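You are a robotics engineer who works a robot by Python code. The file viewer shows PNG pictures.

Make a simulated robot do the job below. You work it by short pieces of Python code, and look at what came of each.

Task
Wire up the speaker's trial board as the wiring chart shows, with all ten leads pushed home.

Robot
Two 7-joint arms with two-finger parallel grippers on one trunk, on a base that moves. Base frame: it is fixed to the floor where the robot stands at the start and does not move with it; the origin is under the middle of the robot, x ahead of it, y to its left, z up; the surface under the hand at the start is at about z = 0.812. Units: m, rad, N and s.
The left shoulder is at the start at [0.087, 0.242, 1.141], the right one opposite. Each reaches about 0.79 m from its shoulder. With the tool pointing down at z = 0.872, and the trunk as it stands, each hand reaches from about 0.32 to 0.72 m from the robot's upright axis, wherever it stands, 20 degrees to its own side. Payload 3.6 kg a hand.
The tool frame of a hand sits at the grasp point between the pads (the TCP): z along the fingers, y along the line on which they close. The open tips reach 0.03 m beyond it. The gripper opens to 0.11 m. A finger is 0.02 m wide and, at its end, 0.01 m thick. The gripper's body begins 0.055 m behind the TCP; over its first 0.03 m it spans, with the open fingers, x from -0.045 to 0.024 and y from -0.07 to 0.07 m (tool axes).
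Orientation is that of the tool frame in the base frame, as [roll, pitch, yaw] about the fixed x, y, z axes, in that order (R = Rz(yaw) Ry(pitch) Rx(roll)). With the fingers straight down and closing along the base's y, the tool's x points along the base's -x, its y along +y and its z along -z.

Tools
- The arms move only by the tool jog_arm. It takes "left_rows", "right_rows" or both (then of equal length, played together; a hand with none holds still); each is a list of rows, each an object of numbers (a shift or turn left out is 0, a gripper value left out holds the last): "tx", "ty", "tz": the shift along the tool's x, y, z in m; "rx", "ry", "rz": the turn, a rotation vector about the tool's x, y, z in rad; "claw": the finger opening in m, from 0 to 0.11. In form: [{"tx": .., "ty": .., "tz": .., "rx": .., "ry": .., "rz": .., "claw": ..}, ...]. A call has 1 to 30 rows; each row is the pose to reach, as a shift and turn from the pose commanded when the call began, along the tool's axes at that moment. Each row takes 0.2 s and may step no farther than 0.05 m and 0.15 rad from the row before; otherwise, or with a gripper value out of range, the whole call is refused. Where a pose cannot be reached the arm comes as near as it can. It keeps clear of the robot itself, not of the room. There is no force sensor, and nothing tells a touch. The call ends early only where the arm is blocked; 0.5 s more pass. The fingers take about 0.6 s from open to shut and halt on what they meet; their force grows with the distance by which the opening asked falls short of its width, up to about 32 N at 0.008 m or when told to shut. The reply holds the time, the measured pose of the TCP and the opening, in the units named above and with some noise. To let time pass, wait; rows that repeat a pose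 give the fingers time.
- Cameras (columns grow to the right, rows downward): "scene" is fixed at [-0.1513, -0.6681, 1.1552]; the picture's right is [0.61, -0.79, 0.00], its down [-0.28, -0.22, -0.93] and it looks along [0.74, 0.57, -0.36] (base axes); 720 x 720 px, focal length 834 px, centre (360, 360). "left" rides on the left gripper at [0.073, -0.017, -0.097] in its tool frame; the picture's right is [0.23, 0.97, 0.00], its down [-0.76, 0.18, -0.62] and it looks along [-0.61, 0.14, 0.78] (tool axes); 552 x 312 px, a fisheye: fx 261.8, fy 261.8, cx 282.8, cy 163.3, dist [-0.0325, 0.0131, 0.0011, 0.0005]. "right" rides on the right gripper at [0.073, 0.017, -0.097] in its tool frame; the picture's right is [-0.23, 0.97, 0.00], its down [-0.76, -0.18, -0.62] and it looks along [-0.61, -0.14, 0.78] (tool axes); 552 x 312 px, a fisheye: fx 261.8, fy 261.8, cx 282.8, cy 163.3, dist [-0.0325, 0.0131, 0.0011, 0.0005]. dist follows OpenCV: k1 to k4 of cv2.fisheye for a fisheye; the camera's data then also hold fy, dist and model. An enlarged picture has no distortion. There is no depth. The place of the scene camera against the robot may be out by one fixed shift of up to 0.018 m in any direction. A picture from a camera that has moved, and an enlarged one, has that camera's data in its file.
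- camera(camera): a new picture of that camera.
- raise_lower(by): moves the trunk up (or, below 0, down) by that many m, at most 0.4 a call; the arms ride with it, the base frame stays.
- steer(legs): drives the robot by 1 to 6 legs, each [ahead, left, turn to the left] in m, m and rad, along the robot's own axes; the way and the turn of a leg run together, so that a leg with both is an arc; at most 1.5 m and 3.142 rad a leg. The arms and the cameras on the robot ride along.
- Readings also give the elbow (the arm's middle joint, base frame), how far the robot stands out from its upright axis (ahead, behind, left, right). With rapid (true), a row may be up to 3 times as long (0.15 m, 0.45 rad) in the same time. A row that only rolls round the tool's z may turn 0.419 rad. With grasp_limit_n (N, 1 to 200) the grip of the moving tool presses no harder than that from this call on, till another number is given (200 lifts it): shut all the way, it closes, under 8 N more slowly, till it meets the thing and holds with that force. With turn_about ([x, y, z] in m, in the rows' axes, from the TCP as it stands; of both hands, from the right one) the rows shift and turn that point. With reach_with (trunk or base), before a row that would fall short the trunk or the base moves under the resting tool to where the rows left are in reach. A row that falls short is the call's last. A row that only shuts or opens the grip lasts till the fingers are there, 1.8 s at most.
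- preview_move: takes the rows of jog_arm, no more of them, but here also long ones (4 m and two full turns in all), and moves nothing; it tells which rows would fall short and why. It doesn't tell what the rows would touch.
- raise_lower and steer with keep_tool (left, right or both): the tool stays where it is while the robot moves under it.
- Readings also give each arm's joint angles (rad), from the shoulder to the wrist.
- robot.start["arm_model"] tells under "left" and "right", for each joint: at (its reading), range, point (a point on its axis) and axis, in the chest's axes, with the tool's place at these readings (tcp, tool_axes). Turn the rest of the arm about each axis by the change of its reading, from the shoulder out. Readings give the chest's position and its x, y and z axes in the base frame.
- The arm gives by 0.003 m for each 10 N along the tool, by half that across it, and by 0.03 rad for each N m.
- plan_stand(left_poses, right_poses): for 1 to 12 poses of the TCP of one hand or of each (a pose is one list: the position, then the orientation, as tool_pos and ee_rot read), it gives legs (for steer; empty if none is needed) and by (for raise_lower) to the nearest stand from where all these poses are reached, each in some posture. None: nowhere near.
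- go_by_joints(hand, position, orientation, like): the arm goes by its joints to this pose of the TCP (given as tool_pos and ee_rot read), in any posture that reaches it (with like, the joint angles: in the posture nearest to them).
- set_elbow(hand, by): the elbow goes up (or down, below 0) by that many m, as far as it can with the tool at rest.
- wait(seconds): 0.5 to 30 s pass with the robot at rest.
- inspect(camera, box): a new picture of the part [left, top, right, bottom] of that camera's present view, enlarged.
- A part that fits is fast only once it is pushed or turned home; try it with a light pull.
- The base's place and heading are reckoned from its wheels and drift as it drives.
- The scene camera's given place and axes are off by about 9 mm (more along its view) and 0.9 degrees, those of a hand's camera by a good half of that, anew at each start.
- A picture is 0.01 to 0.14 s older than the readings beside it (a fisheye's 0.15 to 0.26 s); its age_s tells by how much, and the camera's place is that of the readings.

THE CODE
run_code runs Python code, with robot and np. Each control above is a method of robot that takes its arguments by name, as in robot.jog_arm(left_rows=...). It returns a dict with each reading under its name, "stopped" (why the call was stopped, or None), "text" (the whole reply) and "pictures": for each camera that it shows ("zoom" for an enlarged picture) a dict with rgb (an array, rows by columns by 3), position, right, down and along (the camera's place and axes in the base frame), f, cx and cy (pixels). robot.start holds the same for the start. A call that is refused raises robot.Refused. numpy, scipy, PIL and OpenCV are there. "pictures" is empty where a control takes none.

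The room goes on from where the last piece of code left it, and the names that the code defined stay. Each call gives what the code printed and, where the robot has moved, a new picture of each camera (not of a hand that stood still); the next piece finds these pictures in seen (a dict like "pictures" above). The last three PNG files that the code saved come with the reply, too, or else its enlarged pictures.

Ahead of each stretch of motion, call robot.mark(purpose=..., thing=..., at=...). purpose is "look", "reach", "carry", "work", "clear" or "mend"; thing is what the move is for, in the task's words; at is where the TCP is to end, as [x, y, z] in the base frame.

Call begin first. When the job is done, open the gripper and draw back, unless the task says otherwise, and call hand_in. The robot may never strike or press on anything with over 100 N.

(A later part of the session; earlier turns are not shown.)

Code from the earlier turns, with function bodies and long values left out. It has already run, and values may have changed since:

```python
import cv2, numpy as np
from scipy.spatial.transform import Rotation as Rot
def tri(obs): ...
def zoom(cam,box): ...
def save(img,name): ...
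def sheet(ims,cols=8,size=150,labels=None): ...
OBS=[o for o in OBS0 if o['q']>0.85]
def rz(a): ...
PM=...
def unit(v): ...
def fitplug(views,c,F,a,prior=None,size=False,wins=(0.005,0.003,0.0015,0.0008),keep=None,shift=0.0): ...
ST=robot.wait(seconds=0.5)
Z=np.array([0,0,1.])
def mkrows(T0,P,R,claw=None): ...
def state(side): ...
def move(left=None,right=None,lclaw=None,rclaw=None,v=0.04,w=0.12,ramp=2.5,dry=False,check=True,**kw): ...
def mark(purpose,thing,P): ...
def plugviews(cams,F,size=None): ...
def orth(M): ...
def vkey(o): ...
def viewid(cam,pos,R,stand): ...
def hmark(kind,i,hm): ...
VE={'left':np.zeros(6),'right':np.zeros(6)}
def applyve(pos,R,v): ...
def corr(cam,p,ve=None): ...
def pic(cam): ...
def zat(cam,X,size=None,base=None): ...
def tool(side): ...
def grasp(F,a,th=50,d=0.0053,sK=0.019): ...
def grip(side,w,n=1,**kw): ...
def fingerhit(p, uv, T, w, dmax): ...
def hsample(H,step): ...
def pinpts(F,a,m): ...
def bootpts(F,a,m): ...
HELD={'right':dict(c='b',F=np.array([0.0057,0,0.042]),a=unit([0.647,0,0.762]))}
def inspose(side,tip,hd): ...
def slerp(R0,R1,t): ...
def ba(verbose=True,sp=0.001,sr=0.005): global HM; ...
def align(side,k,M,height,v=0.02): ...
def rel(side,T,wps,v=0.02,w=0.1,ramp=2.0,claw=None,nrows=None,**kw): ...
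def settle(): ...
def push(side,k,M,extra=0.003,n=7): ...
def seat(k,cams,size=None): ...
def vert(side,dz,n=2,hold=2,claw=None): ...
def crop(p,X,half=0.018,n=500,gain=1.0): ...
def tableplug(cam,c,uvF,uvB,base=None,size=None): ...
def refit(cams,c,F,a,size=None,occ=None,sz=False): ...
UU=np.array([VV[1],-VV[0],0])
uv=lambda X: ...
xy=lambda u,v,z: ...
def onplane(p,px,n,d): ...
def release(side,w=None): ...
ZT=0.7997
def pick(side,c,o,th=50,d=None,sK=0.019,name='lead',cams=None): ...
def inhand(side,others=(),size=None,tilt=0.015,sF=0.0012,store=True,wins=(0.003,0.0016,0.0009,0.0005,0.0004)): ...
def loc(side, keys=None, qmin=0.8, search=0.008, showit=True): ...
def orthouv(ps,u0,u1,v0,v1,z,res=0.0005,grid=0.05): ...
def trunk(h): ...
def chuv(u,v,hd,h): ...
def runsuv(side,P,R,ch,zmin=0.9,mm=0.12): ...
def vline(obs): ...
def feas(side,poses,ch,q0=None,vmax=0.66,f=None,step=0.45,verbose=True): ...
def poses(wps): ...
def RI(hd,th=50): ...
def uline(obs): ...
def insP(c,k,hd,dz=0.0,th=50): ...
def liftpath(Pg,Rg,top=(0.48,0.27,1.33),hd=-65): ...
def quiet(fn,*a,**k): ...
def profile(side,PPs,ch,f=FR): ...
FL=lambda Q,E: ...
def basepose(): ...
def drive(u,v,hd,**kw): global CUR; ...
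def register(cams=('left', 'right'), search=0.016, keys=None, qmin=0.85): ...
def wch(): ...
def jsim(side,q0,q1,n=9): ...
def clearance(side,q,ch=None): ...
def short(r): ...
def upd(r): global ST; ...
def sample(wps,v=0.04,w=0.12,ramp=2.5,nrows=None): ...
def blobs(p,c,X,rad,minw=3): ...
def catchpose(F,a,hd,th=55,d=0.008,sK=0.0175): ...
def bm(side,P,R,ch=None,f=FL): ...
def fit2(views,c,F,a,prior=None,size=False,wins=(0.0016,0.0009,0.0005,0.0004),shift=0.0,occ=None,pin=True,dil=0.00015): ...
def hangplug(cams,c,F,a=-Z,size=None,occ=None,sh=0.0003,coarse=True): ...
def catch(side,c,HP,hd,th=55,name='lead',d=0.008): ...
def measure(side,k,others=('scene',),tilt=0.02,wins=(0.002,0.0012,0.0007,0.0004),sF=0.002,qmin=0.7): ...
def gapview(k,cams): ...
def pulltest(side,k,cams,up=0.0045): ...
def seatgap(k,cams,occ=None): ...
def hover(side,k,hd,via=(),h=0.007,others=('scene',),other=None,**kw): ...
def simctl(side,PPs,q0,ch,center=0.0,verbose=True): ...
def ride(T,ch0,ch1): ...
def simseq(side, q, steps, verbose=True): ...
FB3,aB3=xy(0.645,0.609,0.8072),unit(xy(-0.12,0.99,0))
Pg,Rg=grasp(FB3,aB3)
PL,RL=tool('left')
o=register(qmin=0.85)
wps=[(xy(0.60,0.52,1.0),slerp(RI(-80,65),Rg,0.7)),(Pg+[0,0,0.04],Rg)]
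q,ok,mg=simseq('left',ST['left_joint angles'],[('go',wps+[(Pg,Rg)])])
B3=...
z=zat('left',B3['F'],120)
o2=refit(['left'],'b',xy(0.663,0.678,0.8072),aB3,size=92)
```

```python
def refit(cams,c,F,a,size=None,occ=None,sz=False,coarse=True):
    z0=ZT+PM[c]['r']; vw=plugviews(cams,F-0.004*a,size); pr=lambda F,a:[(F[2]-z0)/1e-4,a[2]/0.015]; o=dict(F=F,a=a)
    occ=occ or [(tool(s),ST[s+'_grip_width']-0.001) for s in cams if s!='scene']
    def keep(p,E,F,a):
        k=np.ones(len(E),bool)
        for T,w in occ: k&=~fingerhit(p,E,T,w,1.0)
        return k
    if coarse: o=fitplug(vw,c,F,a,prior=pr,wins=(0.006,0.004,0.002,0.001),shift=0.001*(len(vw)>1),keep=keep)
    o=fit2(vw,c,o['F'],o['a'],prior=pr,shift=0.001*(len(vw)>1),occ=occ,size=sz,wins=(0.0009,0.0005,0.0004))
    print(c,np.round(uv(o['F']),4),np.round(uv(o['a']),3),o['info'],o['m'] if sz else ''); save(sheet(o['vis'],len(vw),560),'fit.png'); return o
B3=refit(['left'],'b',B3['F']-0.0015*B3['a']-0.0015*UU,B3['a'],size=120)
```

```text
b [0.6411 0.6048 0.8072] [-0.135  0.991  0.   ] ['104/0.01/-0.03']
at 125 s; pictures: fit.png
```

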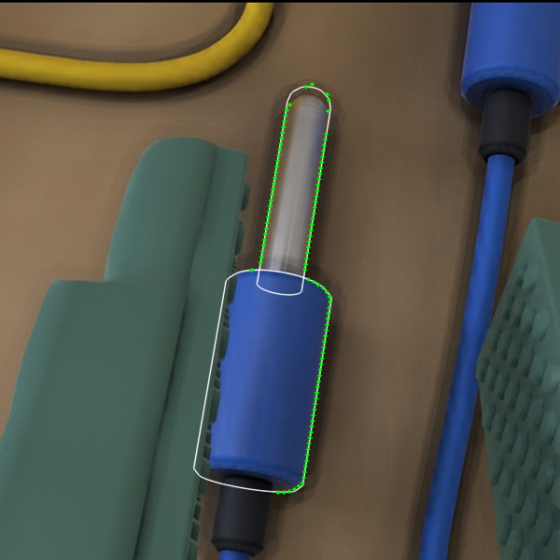

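```python
def pick(side,c,o,th=50,d=None,sK=0.019,name='lead',claw=None,pose=None):
    d=d or PM[c]['r']-0.002
    T=tool(side); Pg,Rg=pose or grasp(o['F'],o['a'],th,d,sK); mark('reach',name,Pg)
    P,R=sample([T,(Pg+[0,0,0.014],Rg),(Pg,Rg)],0.02,0.1,2.0); P=np.vstack([P,P[-1]]); R=np.concatenate([R,R[-1:]])
    r=upd(robot.jog_arm(**{side+'_rows':mkrows(T,P,R,claw)}))
    if r['stopped'] or short(r): print(r['text']); return
    grip(side,0.0); a=Rg.T@unit(o['a']*[1,1,0]); a[1]=0; F=Rg.T@(o['F']-Pg); F[1]=0
    HELD[side]=dict(c=c,F=F,a=unit(a),name=name); o=inhand(side,tilt=0.008); VE[side]=np.zeros(6); return o
o=pick('left','b',B3,name='rear blue speaker lead',claw=0.023)
P0,R0=tool('left')
wps=[(P0+[0,0,0.07],slerp(R0,RI(-83),0.1)),(xy(0.63,0.38,1.02),slerp(R0,RI(-80),0.5)),(xy(0.56,0.29,1.25),RI(-75))]
q,ok,mg=simseq('left',ST['left_joint angles'],[('go',wps)])
```

```text
left grip 0.0135
in tool [ 0.0063 -0.0001  0.0407] [ 0.6421 -0.0047  0.7666] was [0.0064 0.     0.0407] [0.6428 0.     0.766 ] ['81/0.02/-0.06'] []
   go err 0.0001 margin 0.34 clear 0.049 maxq2 1.25 [ 1.01  1.25 -0.31  2.01  2.52 -1.9   0.31] elb [0.37 0.57 1.22]
at 127 s; pictures: scene, left, fit.png
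```

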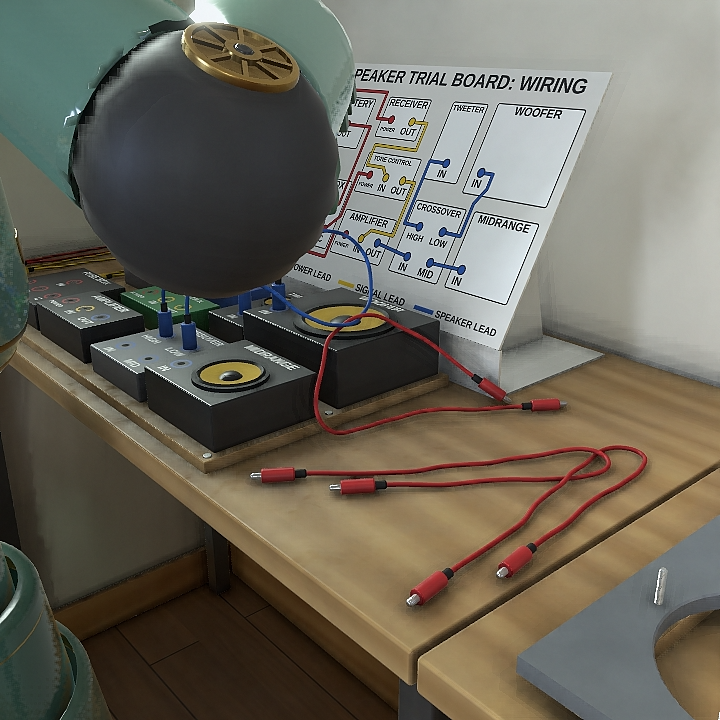

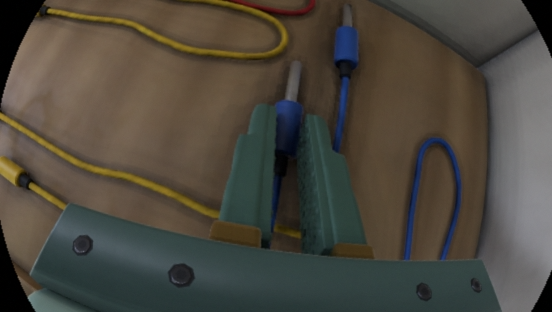

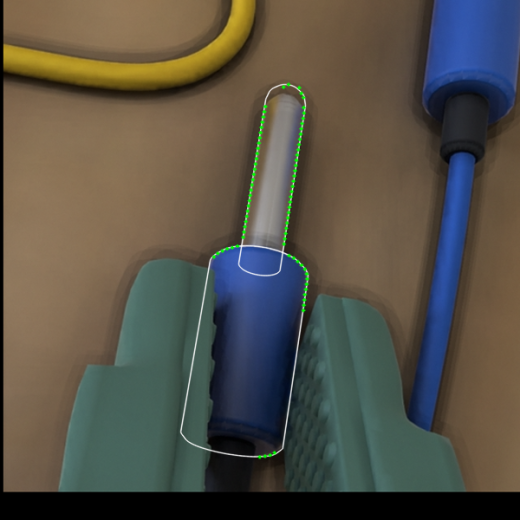

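```python
wr=[(xy(0.42,0.0,1.07),RI(45,58))]
q,ok,mg=simseq('right',ST['right_joint angles'],[('go',wr)])
mark('carry','rear blue speaker lead',wps[-1][0]); VE['right']*=0
r=move(left=wps,right=wr,v=0.03,w=0.11)
save(sheet([zoom('scene',[0,60,330,330])['rgb'],zat('right',xy(0.62,0.55,0.88),130)['rgb']],2,720),'look.png')
```

```text
go err 0.0009 margin 0.01 clear 9.000 maxq2 0.91 [ 0.98  0.4  -1.03  2.33  1.6  -2.04  1.19] elb [ 0.28 -0.31  1.08]
left P [0.6054 0.1724 1.2508] z [ 0.0323 -0.6449 -0.7636] grip 0.0134 q [1.025, 1.283, -0.339, 2.012, 2.529, -1.866, 0.274] elb [0.4747, 0.4919, 1.2276]
   err mm [-1.9616  2.7364  0.8057] rot mrad [-3.7419 -1.2109 -7.4471]
right P [ 0.4103 -0.0868  1.0707] z [ 0.4434  0.2882 -0.8488] grip 0.0504 q [0.972, 0.405, -1.025, 2.337, 1.597, -2.046, 1.185] elb [0.2043, -0.3579, 1.0856]
   err mm [-0.8537 -1.0887  0.7324] rot mrad [-2.9191 -0.2957  0.5958]
at 132 s; pictures: scene, right, left, look.png
```

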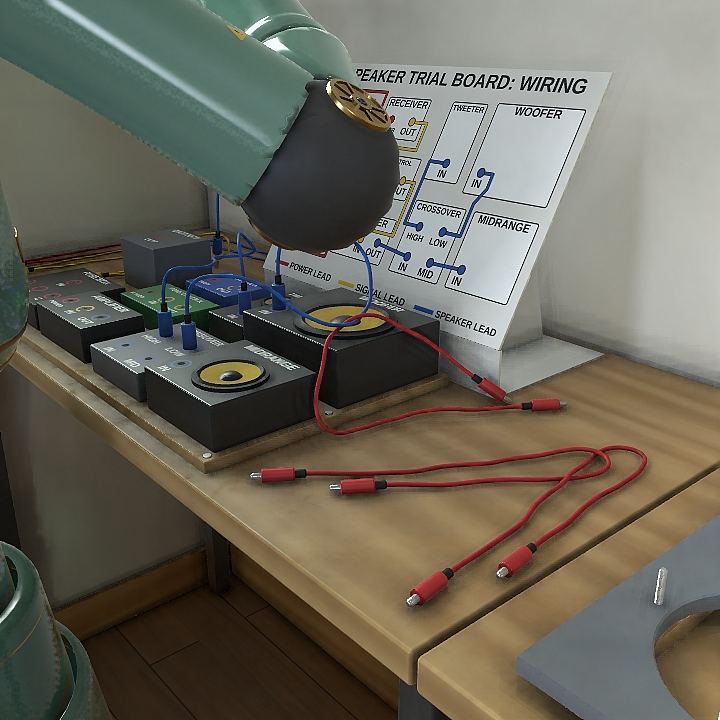

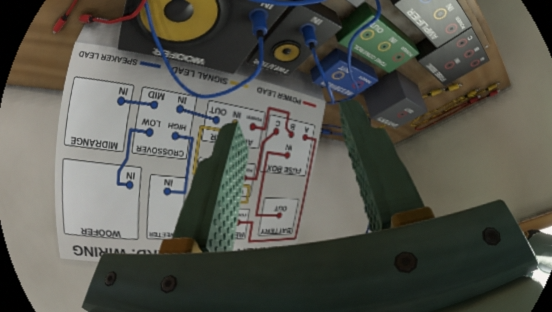

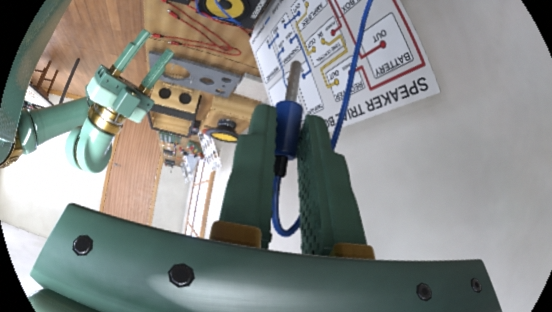

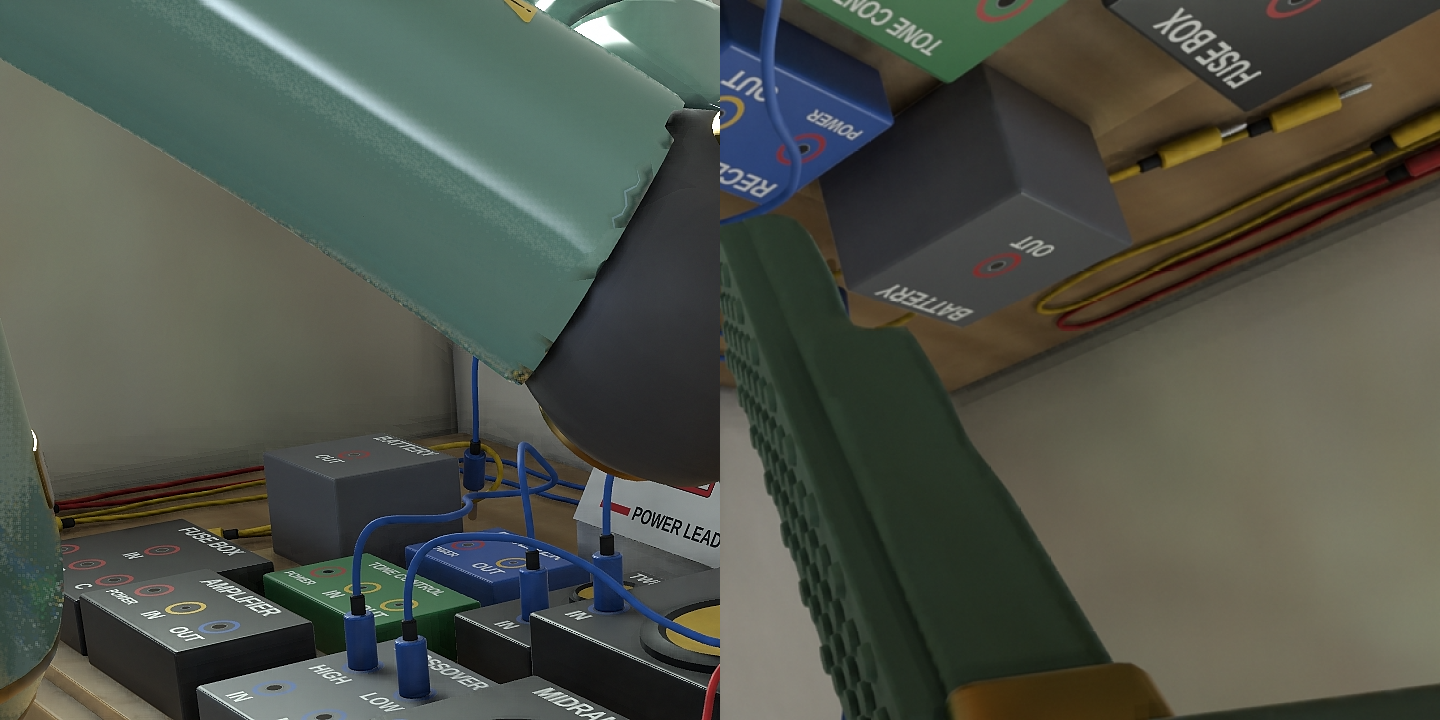

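```python
settle(); save(zoom('scene',[175,195,265,285])['rgb'],'look.png')
```

```text
at 133 s; pictures: scene, look.png
```

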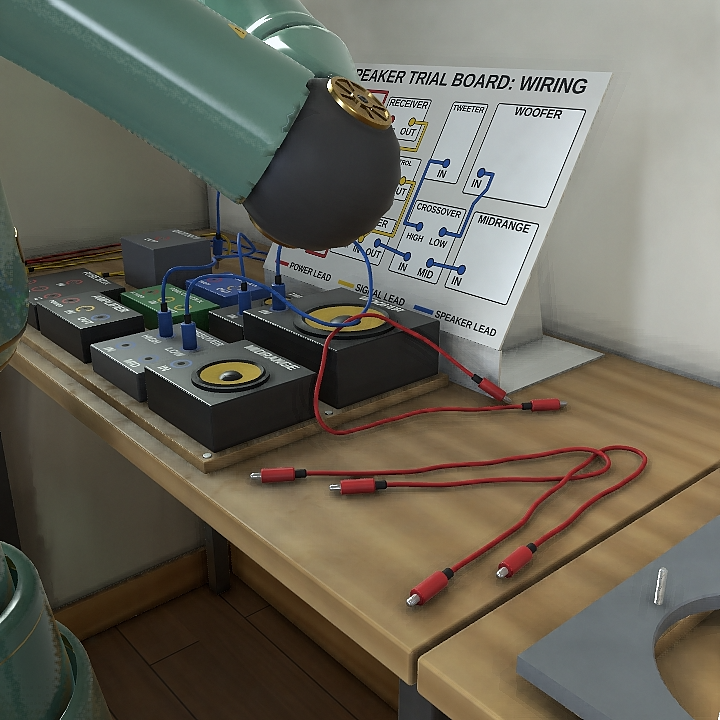

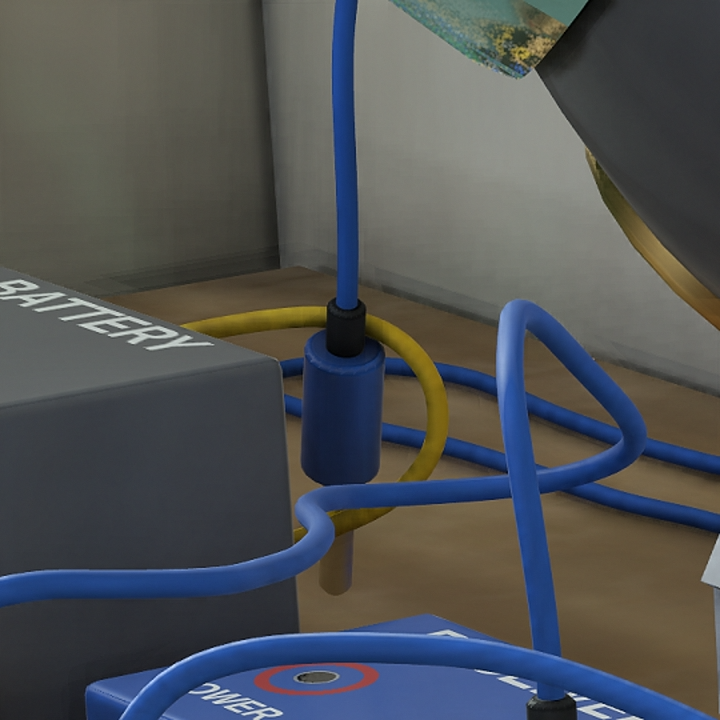

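```python
mark('carry','rear blue speaker lead',tool('left')[0]+[0,0,0.14])
r=upd(robot.raise_lower(by=0.14)); settle(); state('left'); state('right'); print(ST['chest position'],ST['chest axes'])
save(sheet([zoom('scene',[120,100,320,300])['rgb'],zat('right',xy(0.6,0.42,0.88),130)['rgb']],2,720),'look.png')
```

```text
left P [0.6071 0.1721 1.3911] z [ 0.0351 -0.6485 -0.7604] grip 0.0134 q [1.145, 1.281, -0.581, 1.936, 2.491, -1.785, 0.182] elb [0.4631, 0.4947, 1.3802]
right P [ 0.4117 -0.0857  1.2097] z [ 0.4419  0.2887 -0.8494] grip 0.0504 q [1.293, 0.539, -1.386, 2.257, 1.511, -1.55, 1.1] elb [0.1976, -0.3936, 1.3235]
[0.11, 0.0743, 1.4031] [[0.8922, -0.451, -0.0232], [0.4511, 0.8925, -0.0001], [0.0207, -0.0103, 0.9997]]
at 139 s; pictures: scene, right, left, look.png
```

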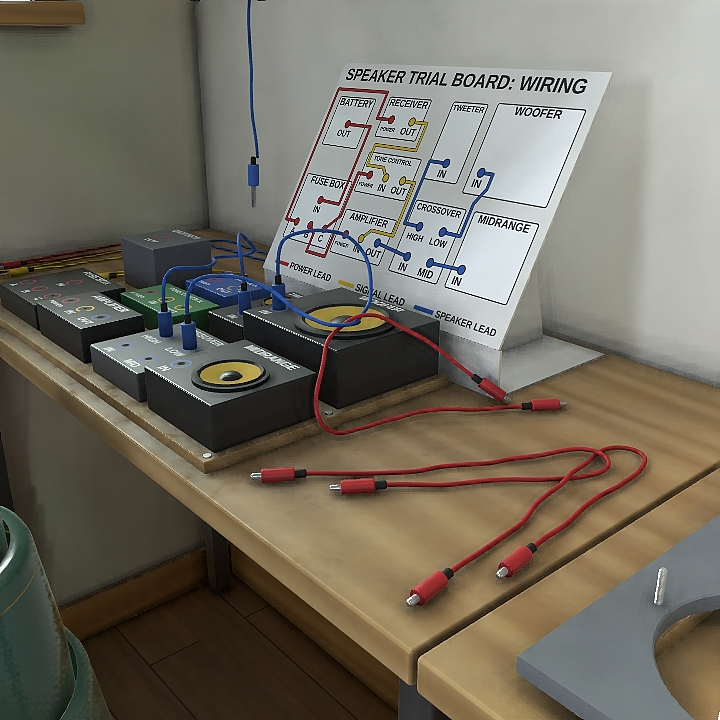

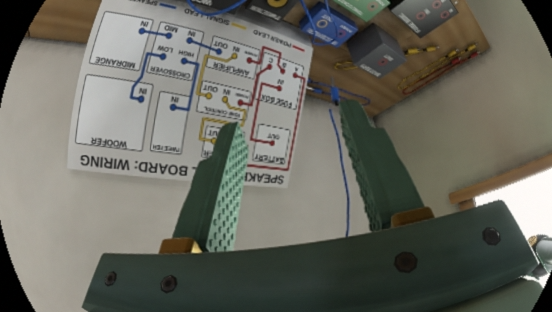

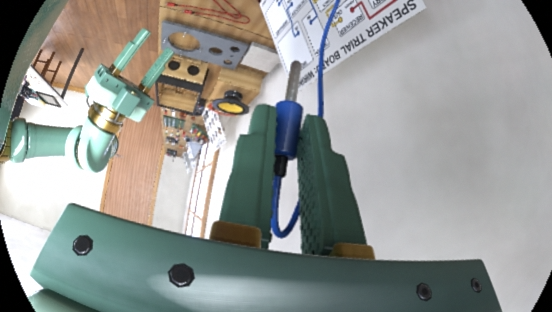

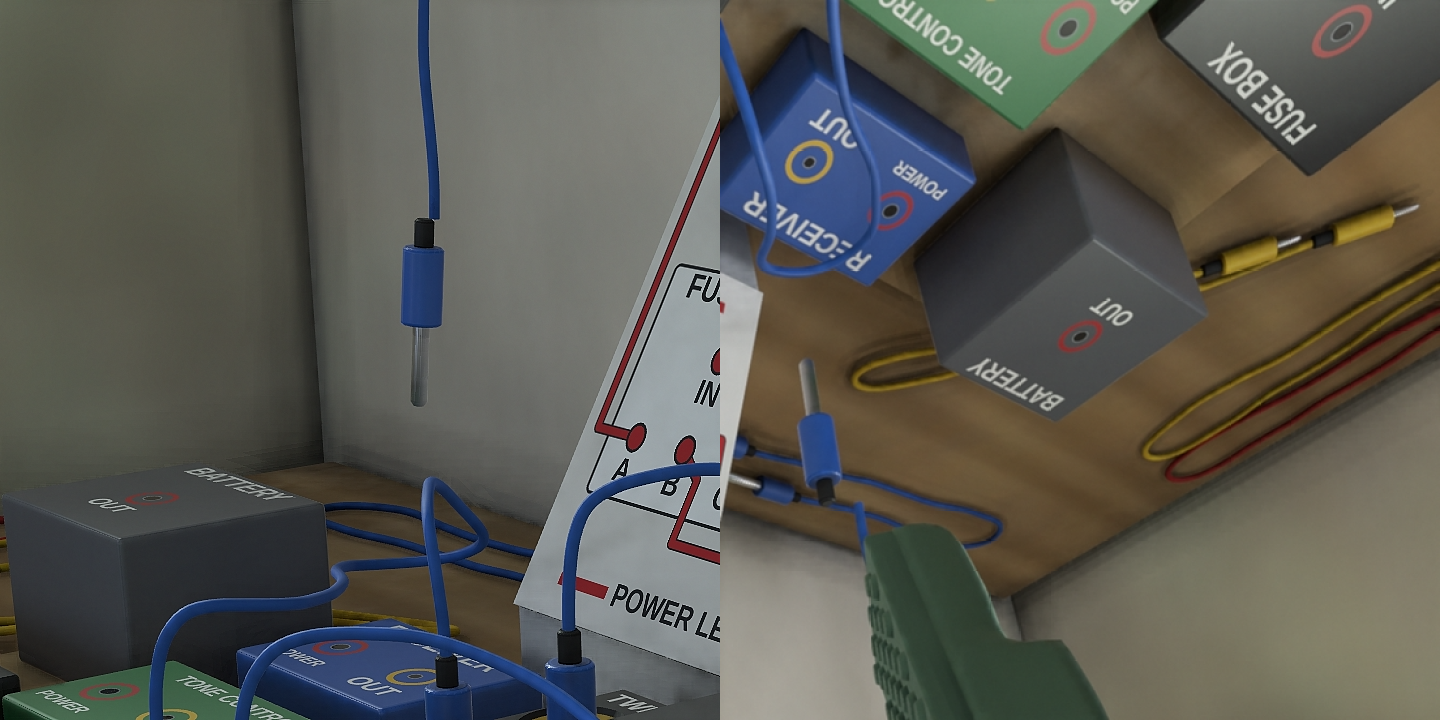

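```python
Pb,psi=basepose(); cw=wch(); cx=(rz(psi).T@(cw[0]-Pb)); print(cx)
TRK=np.array([[0,0.0681,0.19],[0.12,0.0331,0.088],[0.26,cx[0],0.0232]])
def trunk(h):
    h_=min(h,0.3); return np.array([np.polyval(np.polyfit(TRK[:,0],TRK[:,1],2),h_),0,1.144+h]),Rot.from_euler('y',np.polyval(np.polyfit(TRK[:,0],TRK[:,2],2),h_)).as_matrix()
for st in[(-0.01,-0.03,10,0.26),(0.0,-0.03,18,0.26)]:
    print(st); top=(xy(0.37,0.21,1.44),RI(-55))
    simseq('left',ST['left_joint angles'],[('base',st),('go',[top]),('go',[(xy(0.36,0.25,1.08),RI(-45))]),('go',[(xy(0.33,0.10,0.98),RI(-35)),insP('b','XM',-35)])])
    simseq('right',ST['right_joint angles'],[('base',st),('go',[catchpose(xy(0.42,0.19,1.02),-Z,25)[:2]]),('go',[(xy(0.33,0.0,1.0),RI(25,55)),insP('b','MI',25,th=55)])])
```

```text
[0.0171 0.0027 1.4031]
(-0.01, -0.03, 10, 0.26)
   base (-0.01, -0.03, 10, 0.26) tcp [0.346 0.35  1.392] clear 0.163
   go err 0.0000 margin 0.37 clear 0.163 maxq2 1.28 [ 1.48  0.89 -0.77  1.99  2.41 -1.88  0.62] elb [0.15 0.48 1.4 ]
   go err 0.0000 margin 0.30 clear 0.139 maxq2 1.06 [ 0.35  0.99 -0.67  2.05  1.41 -1.07  0.03] elb [0.02 0.48 1.24]
   go err 0.0000 margin 0.43 clear 0.146 maxq2 0.99 [ 0.08  0.38 -0.89  1.63  0.42 -0.79  0.32] elb [0.   0.31 1.11]
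   base (-0.01, -0.03, 10, 0.26) tcp [0.342 0.027 1.211] clear 0.396
   go err 0.0000 margin 0.26 clear 9.000 maxq2 0.54 [ 1.02 -0.12 -1.57  1.37  0.89 -1.61  1.8 ] elb [ 0.31 -0.15  1.24]
   go err 0.0000 margin 0.28 clear 9.000 maxq2 0.41 [ 0.75  0.37 -1.86  1.71  0.38 -1.38  2.03] elb [ 0.27 -0.31  1.17]
(0.0, -0.03, 18, 0.26)
   base (0.0, -0.03, 18, 0.26) tcp [0.3   0.396 1.392] clear 0.162
   go err 0.0000 margin 0.37 clear 0.162 maxq2 1.28 [ 1.5   0.71 -0.82  1.9   2.38 -1.88  0.56] elb [0.14 0.47 1.4 ]
   go err 0.0000 margin 0.39 clear 0.154 maxq2 0.84 [ 0.46  0.8  -0.72  1.97  1.46 -1.24 -0.02] elb [0.01 0.45 1.2 ]
   go err 0.0000 margin 0.51 clear 0.173 maxq2 0.80 [ 0.13  0.3  -0.94  1.57  0.51 -0.81  0.17] elb [-0.01  0.29  1.1 ]
   base (0.0, -0.03, 18, 0.26) tcp [0.341 0.076 1.211] clear 0.346
   go err 0.0000 margin 0.26 clear 9.000 maxq2 0.54 [ 1.01  0.03 -1.55  1.53  0.92 -1.74  1.96] elb [ 0.35 -0.15  1.23]
   go err 0.0000 margin 0.43 clear 9.000 maxq2 0.51 [ 0.73  0.46 -1.89  1.8   0.37 -1.5   2.2 ] elb [ 0.32 -0.3   1.18]
at 139 s; pictures: none, as the robot has not moved
```

```python
mark('carry','rear blue speaker lead',xy(0.37,0.21,1.44))
r=drive(-0.01,-0.03,10)
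Pc,Rc,_,_=catchpose(xy(0.42,0.20,1.02),-Z,25); hvec=unit(Rc[:,2]*[1,1,0])
r=move(left=[(xy(0.37,0.21,1.44),RI(-55))],right=[(Pc-0.10*hvec+[0,0,0.04],Rc)],v=0.03,ramp=(4,8))
def still(c,X,maxn=10,tol=0.6):
    prev=None
    for i in range(maxn):
        upd(robot.wait(seconds=0.7)); p=pic('scene'); b=blobs(p,c,X,0.08)
        if not b: print('no blob'); continue
        cur=b[0][1]
        if prev is not None and len(prev)>=2 and max(np.linalg.norm(cur-x) for x in prev[-2:])<tol: break
        prev=(prev or [])+[cur]
    print('t',ST['t'],np.round(np.array(prev+[cur]),1).tolist()); return cur
px=still('b',xy(0.42,0.20,1.03))
```

```text
leg [-0.0795 -0.1287] 0.4346938234315836 now [-0.007  -0.0336  0.    ] 10.486401800826147
left P [0.4045 0.1286 1.4397] z [ 0.2556 -0.5886 -0.7669] grip 0.0134 q [1.492, 0.883, -0.789, 1.974, 2.407, -1.869, 0.604] elb [0.247, 0.4382, 1.4036]
   err mm [-0.5942 -1.496  -0.3093] rot mrad [ 1.6883 -0.3854  3.0747]
right P [0.3392 0.0827 1.0973] z [ 0.5548  0.1321 -0.8215] grip 0.0504 q [1.066, -0.068, -1.646, 1.782, 1.112, -2.018, 2.213] elb [0.2812, -0.2256, 1.2424]
   err mm [ 1.3415 -0.6091  1.2142] rot mrad [-3.1638  3.3835  6.2043]
t 152.4 [[146.6, 158.8], [150.6, 159.5], [151.0, 159.5], [151.0, 159.5]]
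at 152 s; pictures: scene, right, left
```

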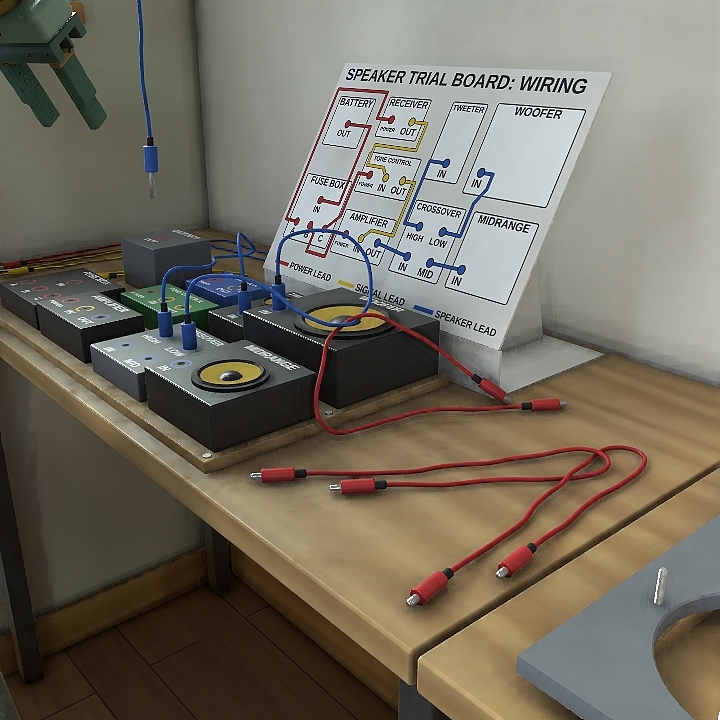

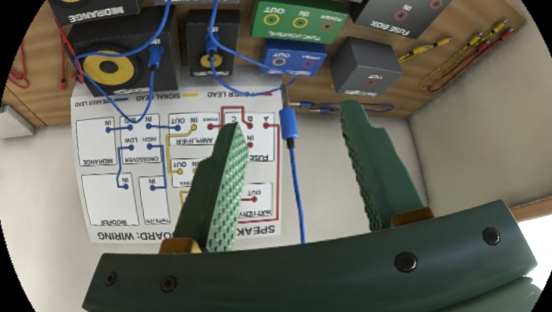

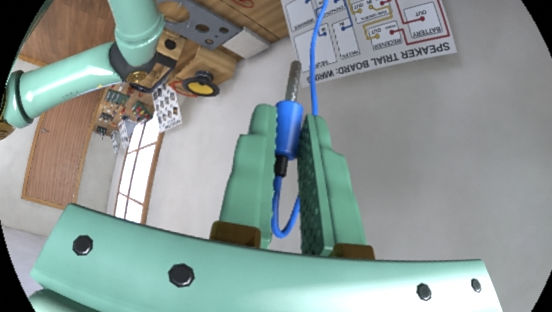

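```python
o=register(['right'],qmin=0.85); OBS.extend(o)
Xc,res_=tri([(pic('scene'),px),(pic('right'),(289,123))]); print(uv(Xc),res_)
HP=hangplug(['scene','right'],'b',Xc-[0,0,0.014],size=110,occ=[(tool('right'),0.05)])
```

```text
stand [0.0007 0.0013 0.008 ] rings 10 cost 1.0 {'right': array([ 0.1,  0. , -0.7, -0.4,  1.5, -0.1])}
[0.4255 0.1858 1.0232] [0.0004 0.0004]
[0.4252 0.1854 1.0101] [-0.045  0.001 -0.999] ['164/0.04/-0.07', '150/0.04/-0.03'] [ 0.1 -0.2 -0.   0.   0.   0. ]
at 152 s; pictures: rings.png, fit.png
```

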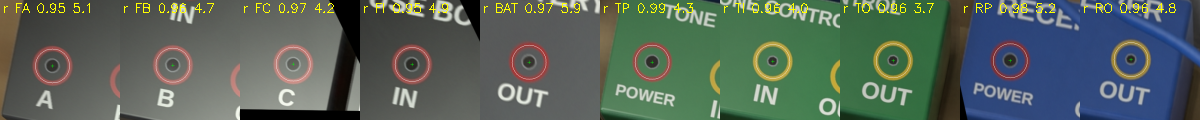

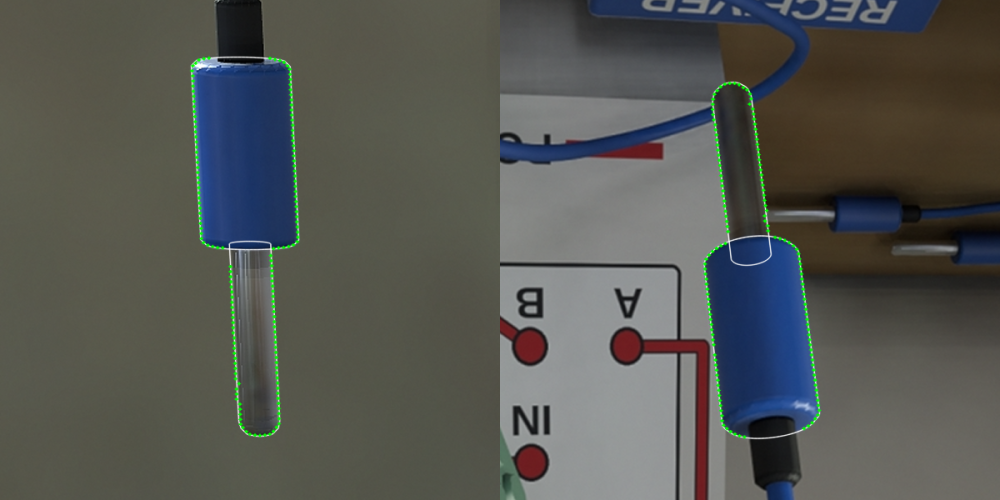

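```python
def catch(side,c,HP,hd,th=55,name='lead',d=0.008,claw=0.03):
    T=tool(side); Pc,Rc,Ft,at=catchpose(HP['F'],HP['a'],hd,th,d); mark('reach','hanging plug of the '+name,Pc); hvec=unit(Rc[:,2]*[1,1,0])
    wps=[T]+([(Pc-0.04*hvec,Rc)] if np.linalg.norm(T[0]-Pc)>0.06 else [])+[(Pc,Rc)]
    P,R=sample(wps,0.025,0.1,(2.0,3.0)); P=np.vstack([P,P[-1]]); R=np.concatenate([R,R[-1:]])
    t=robot.preview_move(**{side+'_rows':mkrows(T,P,R)})['text']
    if not t.startswith('every'): print(t); return False
    r=upd(robot.jog_arm(**{side+'_rows':mkrows(T,P,R,claw)})); grip(side,0.0); HELD[side]=dict(c=c,F=Ft,a=at,name=name); return True
def inhand(side,others=(),size=None,tilt=0.015,sF=0.0012,store=True,wins=(0.003,0.0016,0.0009,0.0005,0.0004),sh=0.0015):
    h=HELD[side]; m=PM[h['c']]; T=tool(side); F=T[0]+T[1]@h['F']; a=T[1]@h['a']; cen=F+a*(m['pl']-m['L'])/2
    vw=[z for z in [zat(side,cen,size or (135 if h['c']=='b' else 110))]+[zat(c,cen) for c in others] if z is not None]
    def prior(F2,a2): return np.r_[(T[1].T@(F2-T[0])-h['F'])/[sF,0.0004,sF],(T[1].T@a2-h['a'])/[tilt,0.01,tilt]]
    o=fit2(vw,h['c'],F,a,prior=prior,occ=[(T,2*m['r']-0.0005)],wins=wins,shift=[0]+[sh]*(len(vw)-1))
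    Ft,at=T[1].T@(o['F']-T[0]),T[1].T@o['a']; print('in tool',Ft,at,'was',h['F'],h['a'],o['info'],np.round(o['sh'][1:].ravel()*1000,1))
    if store: h['F'],h['a']=Ft,at
    save(sheet(o['vis'],len(vw),520),'fit.png'); return o
if catch('right','b',HP,25,name='rear blue speaker lead'):
    o=loc('right',showit=False); o=inhand('right',['scene'],tilt=0.04,sF=0.003,sh=0.0005)
```

```text
right grip 0.0135
loc ['BAT', 'RP'] [ 1.5  0.9 -1.9 -2.1  0.2 -0.8] res [0.05 0.05]
in tool [ 0.0072 -0.      0.0387] [ 0.5826 -0.0013  0.8128] was [0.0066 0.     0.0394] [0.5736 0.     0.8192] ['78/0.03/-0.00', '97/0.03/-0.01'] [ 0.2 -0.2 -0. ]
at 155 s; pictures: scene, right, fit.png
```

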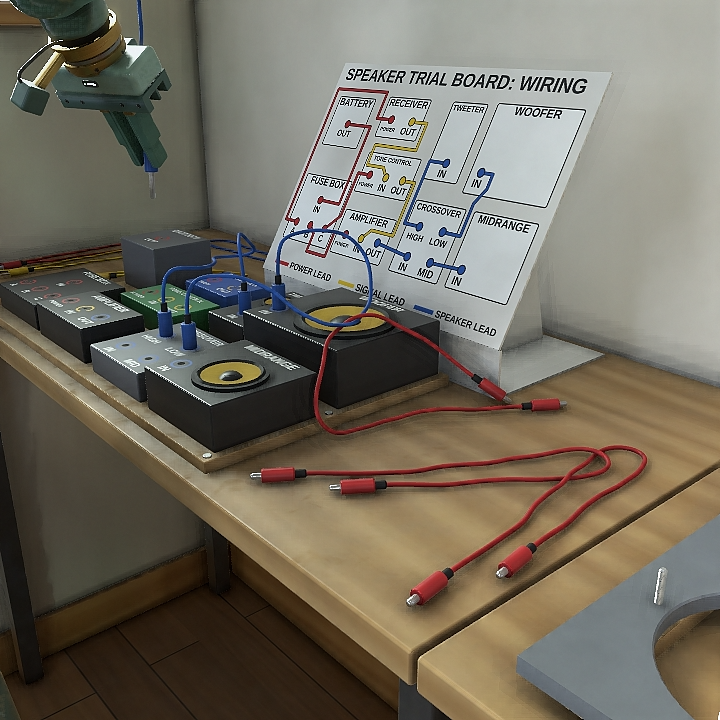

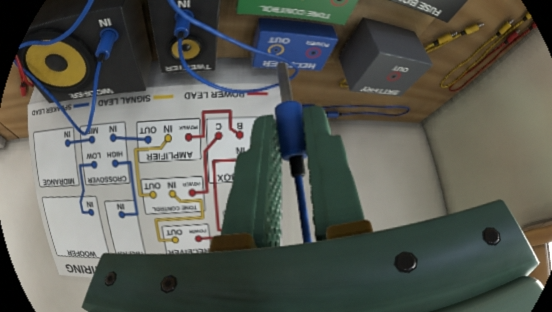

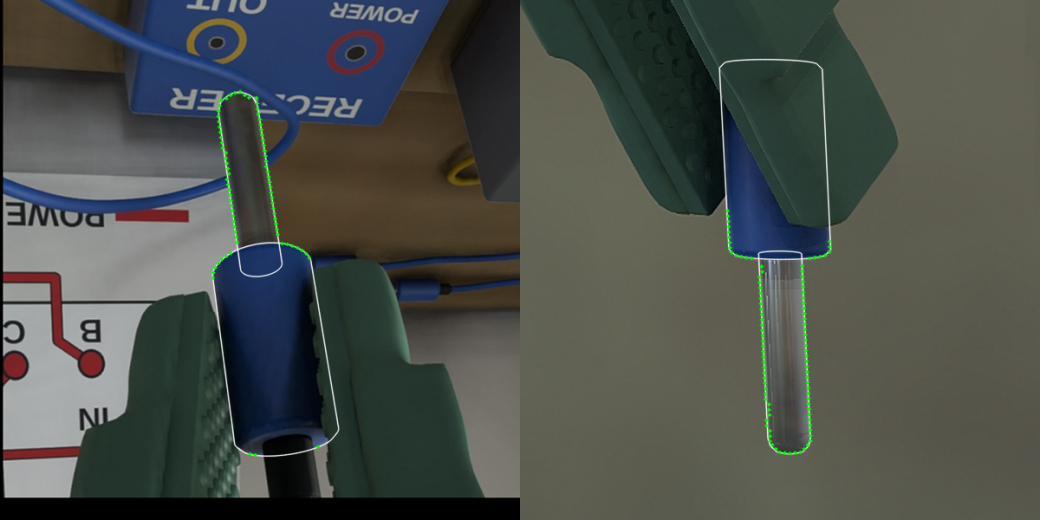

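```python
VE['right']*=0
M=hover('right','MI',12,via=[(xy(0.335,0.10,1.035),RI(18,55)),(xy(0.315,0.01,1.0),RI(12,55))],other=[(xy(0.36,0.25,1.28),RI(-52)),(xy(0.34,0.26,1.08),RI(-50))],others=('scene','left'))
```

```text
left P [0.3861 0.186  1.08  ] z [ 0.3035 -0.5683 -0.7648] grip 0.0134 q [0.307, 1.07, -0.644, 2.066, 1.536, -1.031, -0.134] elb [0.1022, 0.479, 1.2516]
   err mm [ 0.1887  0.8938 -0.0276] rot mrad [-1.4782 -1.2908 -2.7096]
right P [ 0.319  -0.0722  0.929 ] z [ 0.5783  0.0046 -0.8158] grip 0.0135 q [0.848, 0.298, -1.909, 1.782, 0.607, -1.695, 2.363] elb [0.2311, -0.3423, 1.1871]
   err mm [ 0.602   0.8637 -1.9713] rot mrad [0.0213 5.2092 4.0124]
loc ['AO', 'RP', 'XI', 'XM', 'MI'] [-0.1 -0.7 -0.4 -1.5 -1.3  1.4] res [0.02 0.01 0.03 0.06 0.05]
loc ['BAT', 'TP', 'TO', 'RP', 'RO', 'MI'] [ 1.1 -0.5  0.4 -1.3  0.1  1.2] res [0.12 0.01 0.11 0.1  0.1  0.02]
right ring q 0.90 off [-0.08 -0.02  0.  ]
scene ring q 0.97 off [-0.01 -0.18  0.  ]
left ring q 0.87 off [-0.1  -0.03  0.  ]
tip - socket mm [0.06 0.28 5.04] axis [ 0.     -0.0029 -1.    ] in tool [0.0074 0.     0.0381] [ 0.5793 -0.0012  0.8151] was [ 0.0072 -0.      0.0387] ['74/0.02/0.02', '85/0.05/-0.01', '72/0.06/-0.06'] [-0.03  0.01 -0.03  0.03 -0.02  0.03]
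at 159 s; pictures: scene, right, left, rings.png, meas.png
```

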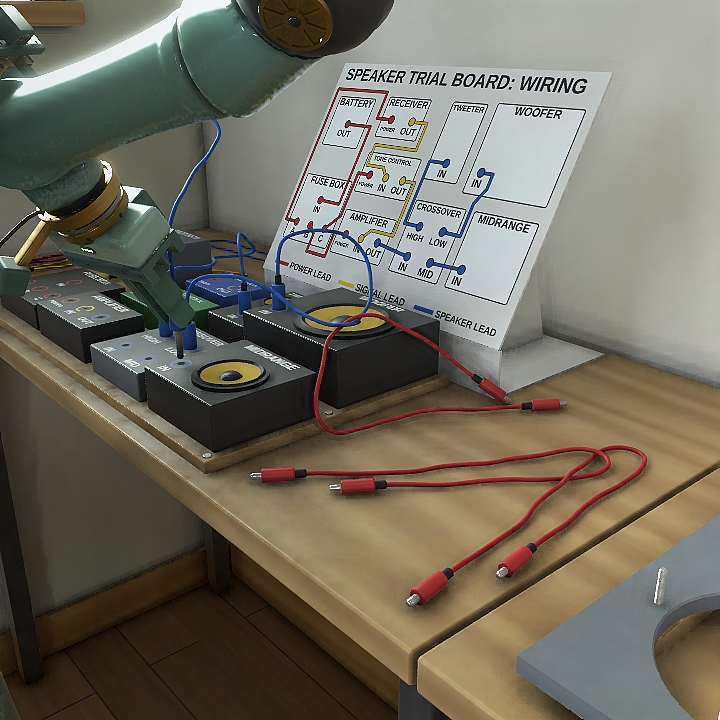

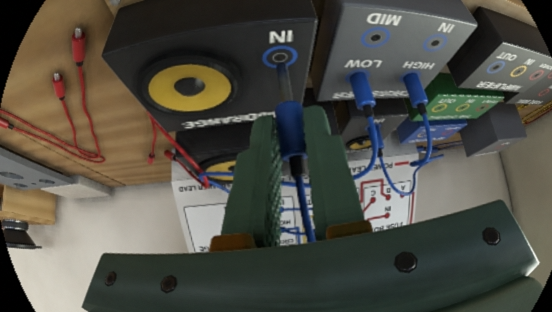

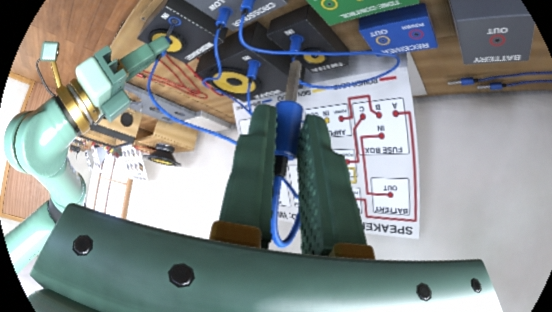

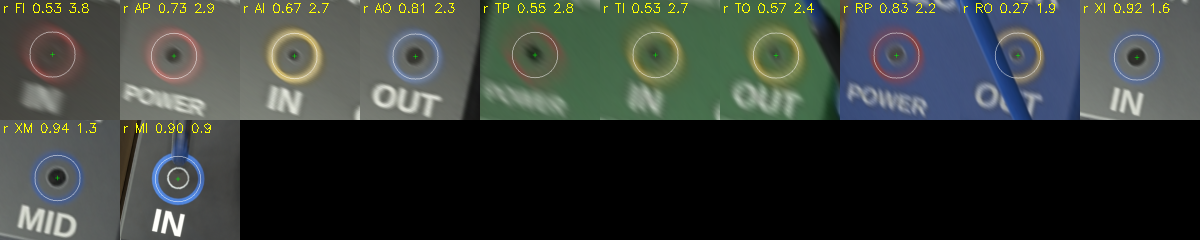

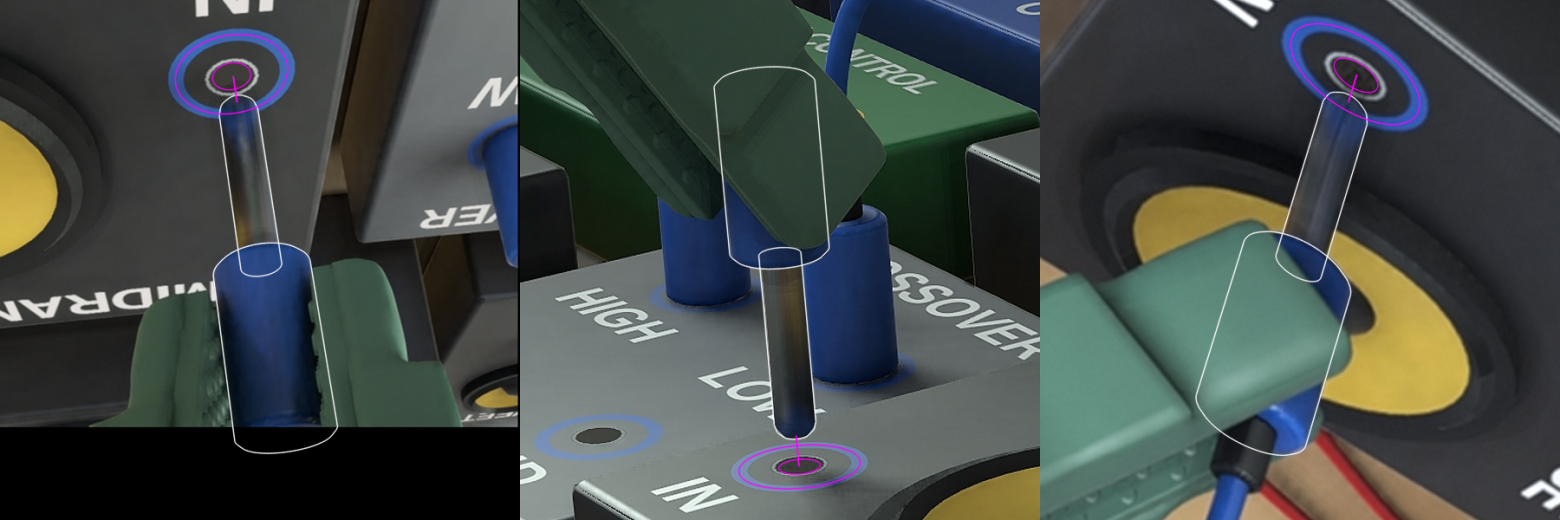

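```python
import inspect as _i
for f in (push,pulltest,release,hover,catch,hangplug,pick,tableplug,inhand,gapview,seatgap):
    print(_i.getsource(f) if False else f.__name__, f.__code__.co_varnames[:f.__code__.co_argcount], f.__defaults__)
print(M)
print(state())
```

```text
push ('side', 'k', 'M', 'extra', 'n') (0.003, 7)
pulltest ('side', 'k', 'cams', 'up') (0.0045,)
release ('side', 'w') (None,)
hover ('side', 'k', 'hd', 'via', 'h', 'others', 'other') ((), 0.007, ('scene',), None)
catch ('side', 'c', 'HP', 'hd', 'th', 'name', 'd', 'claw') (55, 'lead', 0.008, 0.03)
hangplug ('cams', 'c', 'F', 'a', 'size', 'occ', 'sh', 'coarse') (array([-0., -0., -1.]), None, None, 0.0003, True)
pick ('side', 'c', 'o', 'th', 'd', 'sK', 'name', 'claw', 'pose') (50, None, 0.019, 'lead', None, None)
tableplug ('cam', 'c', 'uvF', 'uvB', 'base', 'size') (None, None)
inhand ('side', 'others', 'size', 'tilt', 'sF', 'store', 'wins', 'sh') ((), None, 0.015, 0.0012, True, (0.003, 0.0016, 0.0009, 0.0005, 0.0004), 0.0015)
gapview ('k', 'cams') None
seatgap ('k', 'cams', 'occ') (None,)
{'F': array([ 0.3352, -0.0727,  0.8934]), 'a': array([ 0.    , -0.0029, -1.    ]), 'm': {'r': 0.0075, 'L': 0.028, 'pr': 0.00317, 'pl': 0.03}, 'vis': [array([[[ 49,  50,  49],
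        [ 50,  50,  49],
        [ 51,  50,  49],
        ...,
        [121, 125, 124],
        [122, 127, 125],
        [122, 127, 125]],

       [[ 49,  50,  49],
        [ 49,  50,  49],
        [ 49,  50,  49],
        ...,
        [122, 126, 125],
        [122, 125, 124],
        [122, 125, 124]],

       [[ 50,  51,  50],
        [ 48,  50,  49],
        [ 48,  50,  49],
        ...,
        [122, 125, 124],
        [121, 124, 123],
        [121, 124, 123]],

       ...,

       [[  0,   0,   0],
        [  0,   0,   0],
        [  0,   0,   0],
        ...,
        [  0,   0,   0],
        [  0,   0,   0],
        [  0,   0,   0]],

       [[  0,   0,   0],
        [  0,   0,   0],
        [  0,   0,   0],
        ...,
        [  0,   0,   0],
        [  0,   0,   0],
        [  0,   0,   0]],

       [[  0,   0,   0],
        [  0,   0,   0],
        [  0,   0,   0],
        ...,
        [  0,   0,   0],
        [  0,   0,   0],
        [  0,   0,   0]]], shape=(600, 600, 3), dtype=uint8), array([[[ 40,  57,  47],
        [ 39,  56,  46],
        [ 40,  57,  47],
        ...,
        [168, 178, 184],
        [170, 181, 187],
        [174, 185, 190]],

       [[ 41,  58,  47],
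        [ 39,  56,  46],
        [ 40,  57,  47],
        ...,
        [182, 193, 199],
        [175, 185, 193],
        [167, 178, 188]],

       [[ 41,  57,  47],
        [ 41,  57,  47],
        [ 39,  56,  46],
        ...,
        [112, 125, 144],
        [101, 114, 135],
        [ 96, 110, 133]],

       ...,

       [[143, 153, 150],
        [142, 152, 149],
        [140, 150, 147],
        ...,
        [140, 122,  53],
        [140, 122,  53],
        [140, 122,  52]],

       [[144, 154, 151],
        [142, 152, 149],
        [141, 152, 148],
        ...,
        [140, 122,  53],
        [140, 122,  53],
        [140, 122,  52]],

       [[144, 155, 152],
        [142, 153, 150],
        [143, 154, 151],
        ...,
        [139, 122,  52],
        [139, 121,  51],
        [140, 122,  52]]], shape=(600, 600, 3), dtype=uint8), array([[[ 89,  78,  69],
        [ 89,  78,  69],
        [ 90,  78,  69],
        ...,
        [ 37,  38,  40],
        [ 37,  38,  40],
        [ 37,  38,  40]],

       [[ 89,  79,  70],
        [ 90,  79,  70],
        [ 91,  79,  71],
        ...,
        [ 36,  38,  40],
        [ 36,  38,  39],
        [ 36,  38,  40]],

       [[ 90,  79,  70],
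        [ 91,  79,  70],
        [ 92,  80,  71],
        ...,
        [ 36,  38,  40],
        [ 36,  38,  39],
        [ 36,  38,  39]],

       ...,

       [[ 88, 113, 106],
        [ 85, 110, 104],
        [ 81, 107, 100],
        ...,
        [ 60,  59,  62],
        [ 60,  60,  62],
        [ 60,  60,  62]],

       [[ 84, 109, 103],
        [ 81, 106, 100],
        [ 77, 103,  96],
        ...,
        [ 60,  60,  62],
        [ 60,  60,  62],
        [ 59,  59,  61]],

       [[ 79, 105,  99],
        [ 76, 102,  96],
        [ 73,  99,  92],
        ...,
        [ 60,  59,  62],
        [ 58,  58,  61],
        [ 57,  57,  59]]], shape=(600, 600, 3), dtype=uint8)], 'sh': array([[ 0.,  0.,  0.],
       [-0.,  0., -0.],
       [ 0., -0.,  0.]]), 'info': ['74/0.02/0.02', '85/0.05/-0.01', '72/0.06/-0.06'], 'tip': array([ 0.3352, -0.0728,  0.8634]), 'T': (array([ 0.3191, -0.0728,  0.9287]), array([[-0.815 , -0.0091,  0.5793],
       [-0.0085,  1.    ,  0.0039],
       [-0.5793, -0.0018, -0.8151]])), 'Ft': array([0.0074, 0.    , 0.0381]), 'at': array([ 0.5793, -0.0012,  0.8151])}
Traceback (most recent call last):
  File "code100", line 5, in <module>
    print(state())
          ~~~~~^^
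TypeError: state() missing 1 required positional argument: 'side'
at 159 s; pictures: none, as the robot has not moved
```

```python
import inspect as _i
r=push('right','MI',M,extra=0.006)
settle()
v=gapview('MI',['right','scene','left'])
ims=seatgap('MI',['scene'],occ=[(tool('right'),0.0145)])
save(sheet(v+ims,len(v)+len(ims),400),'seat.png')
```

```text
asked [ -0.061   -0.4686 -41.0349] reading moved [  0.9  -0.1 -34.8] grip 0.0135
MI scene F - socket [ 0.04 -0.03 -0.29] ['13/0.03/-0.03']
at 162 s; pictures: scene, right, seat.png
```

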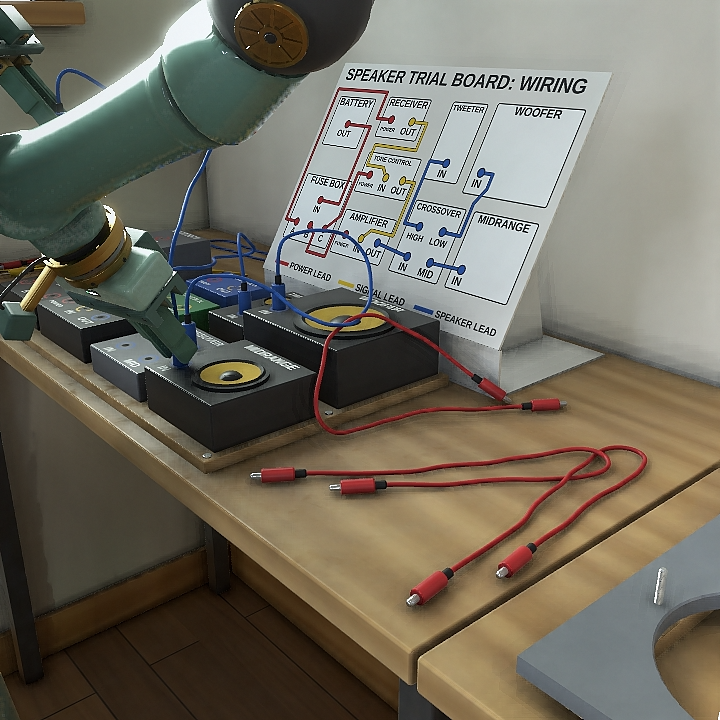

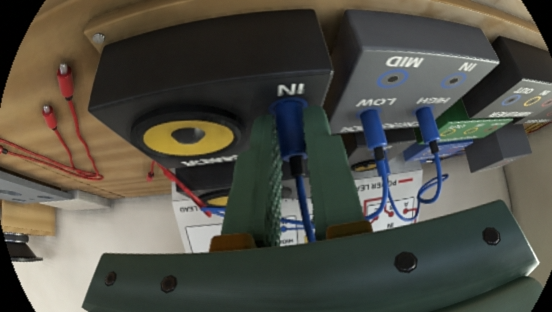

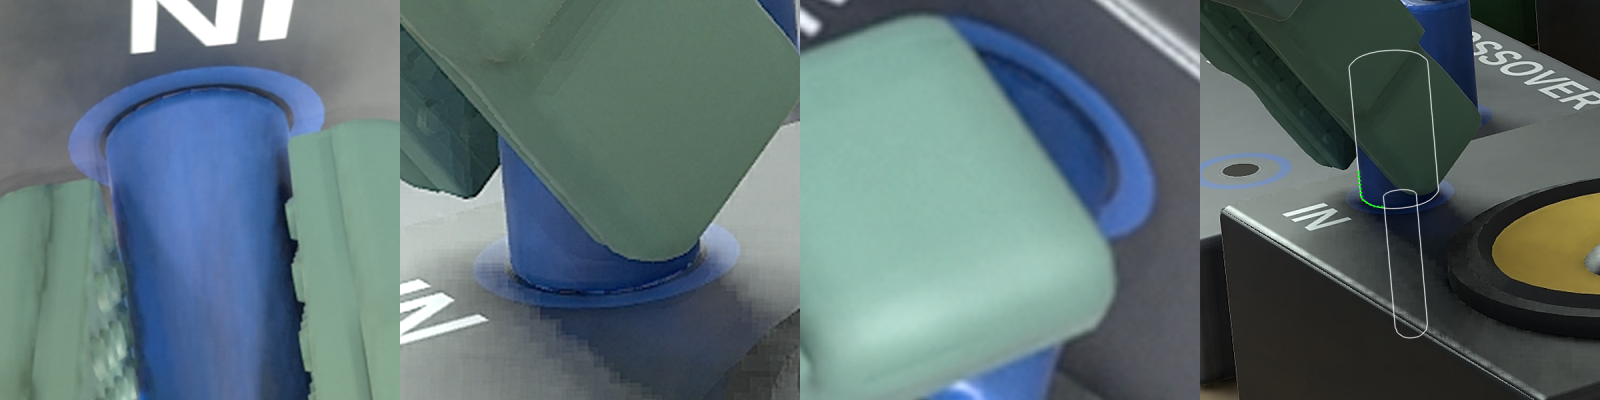

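```python
pulltest('right','MI',['right','scene'],up=0.0073)
ims=seatgap('MI',['scene'],occ=[(tool('right'),0.0145)])
```

```text
reading moved [-0.8 -0.6 -0.6]
MI scene F - socket [ 0.15 -0.12 -0.21] ['19/0.05/-0.08']
at 163 s; pictures: scene, seat.png
```

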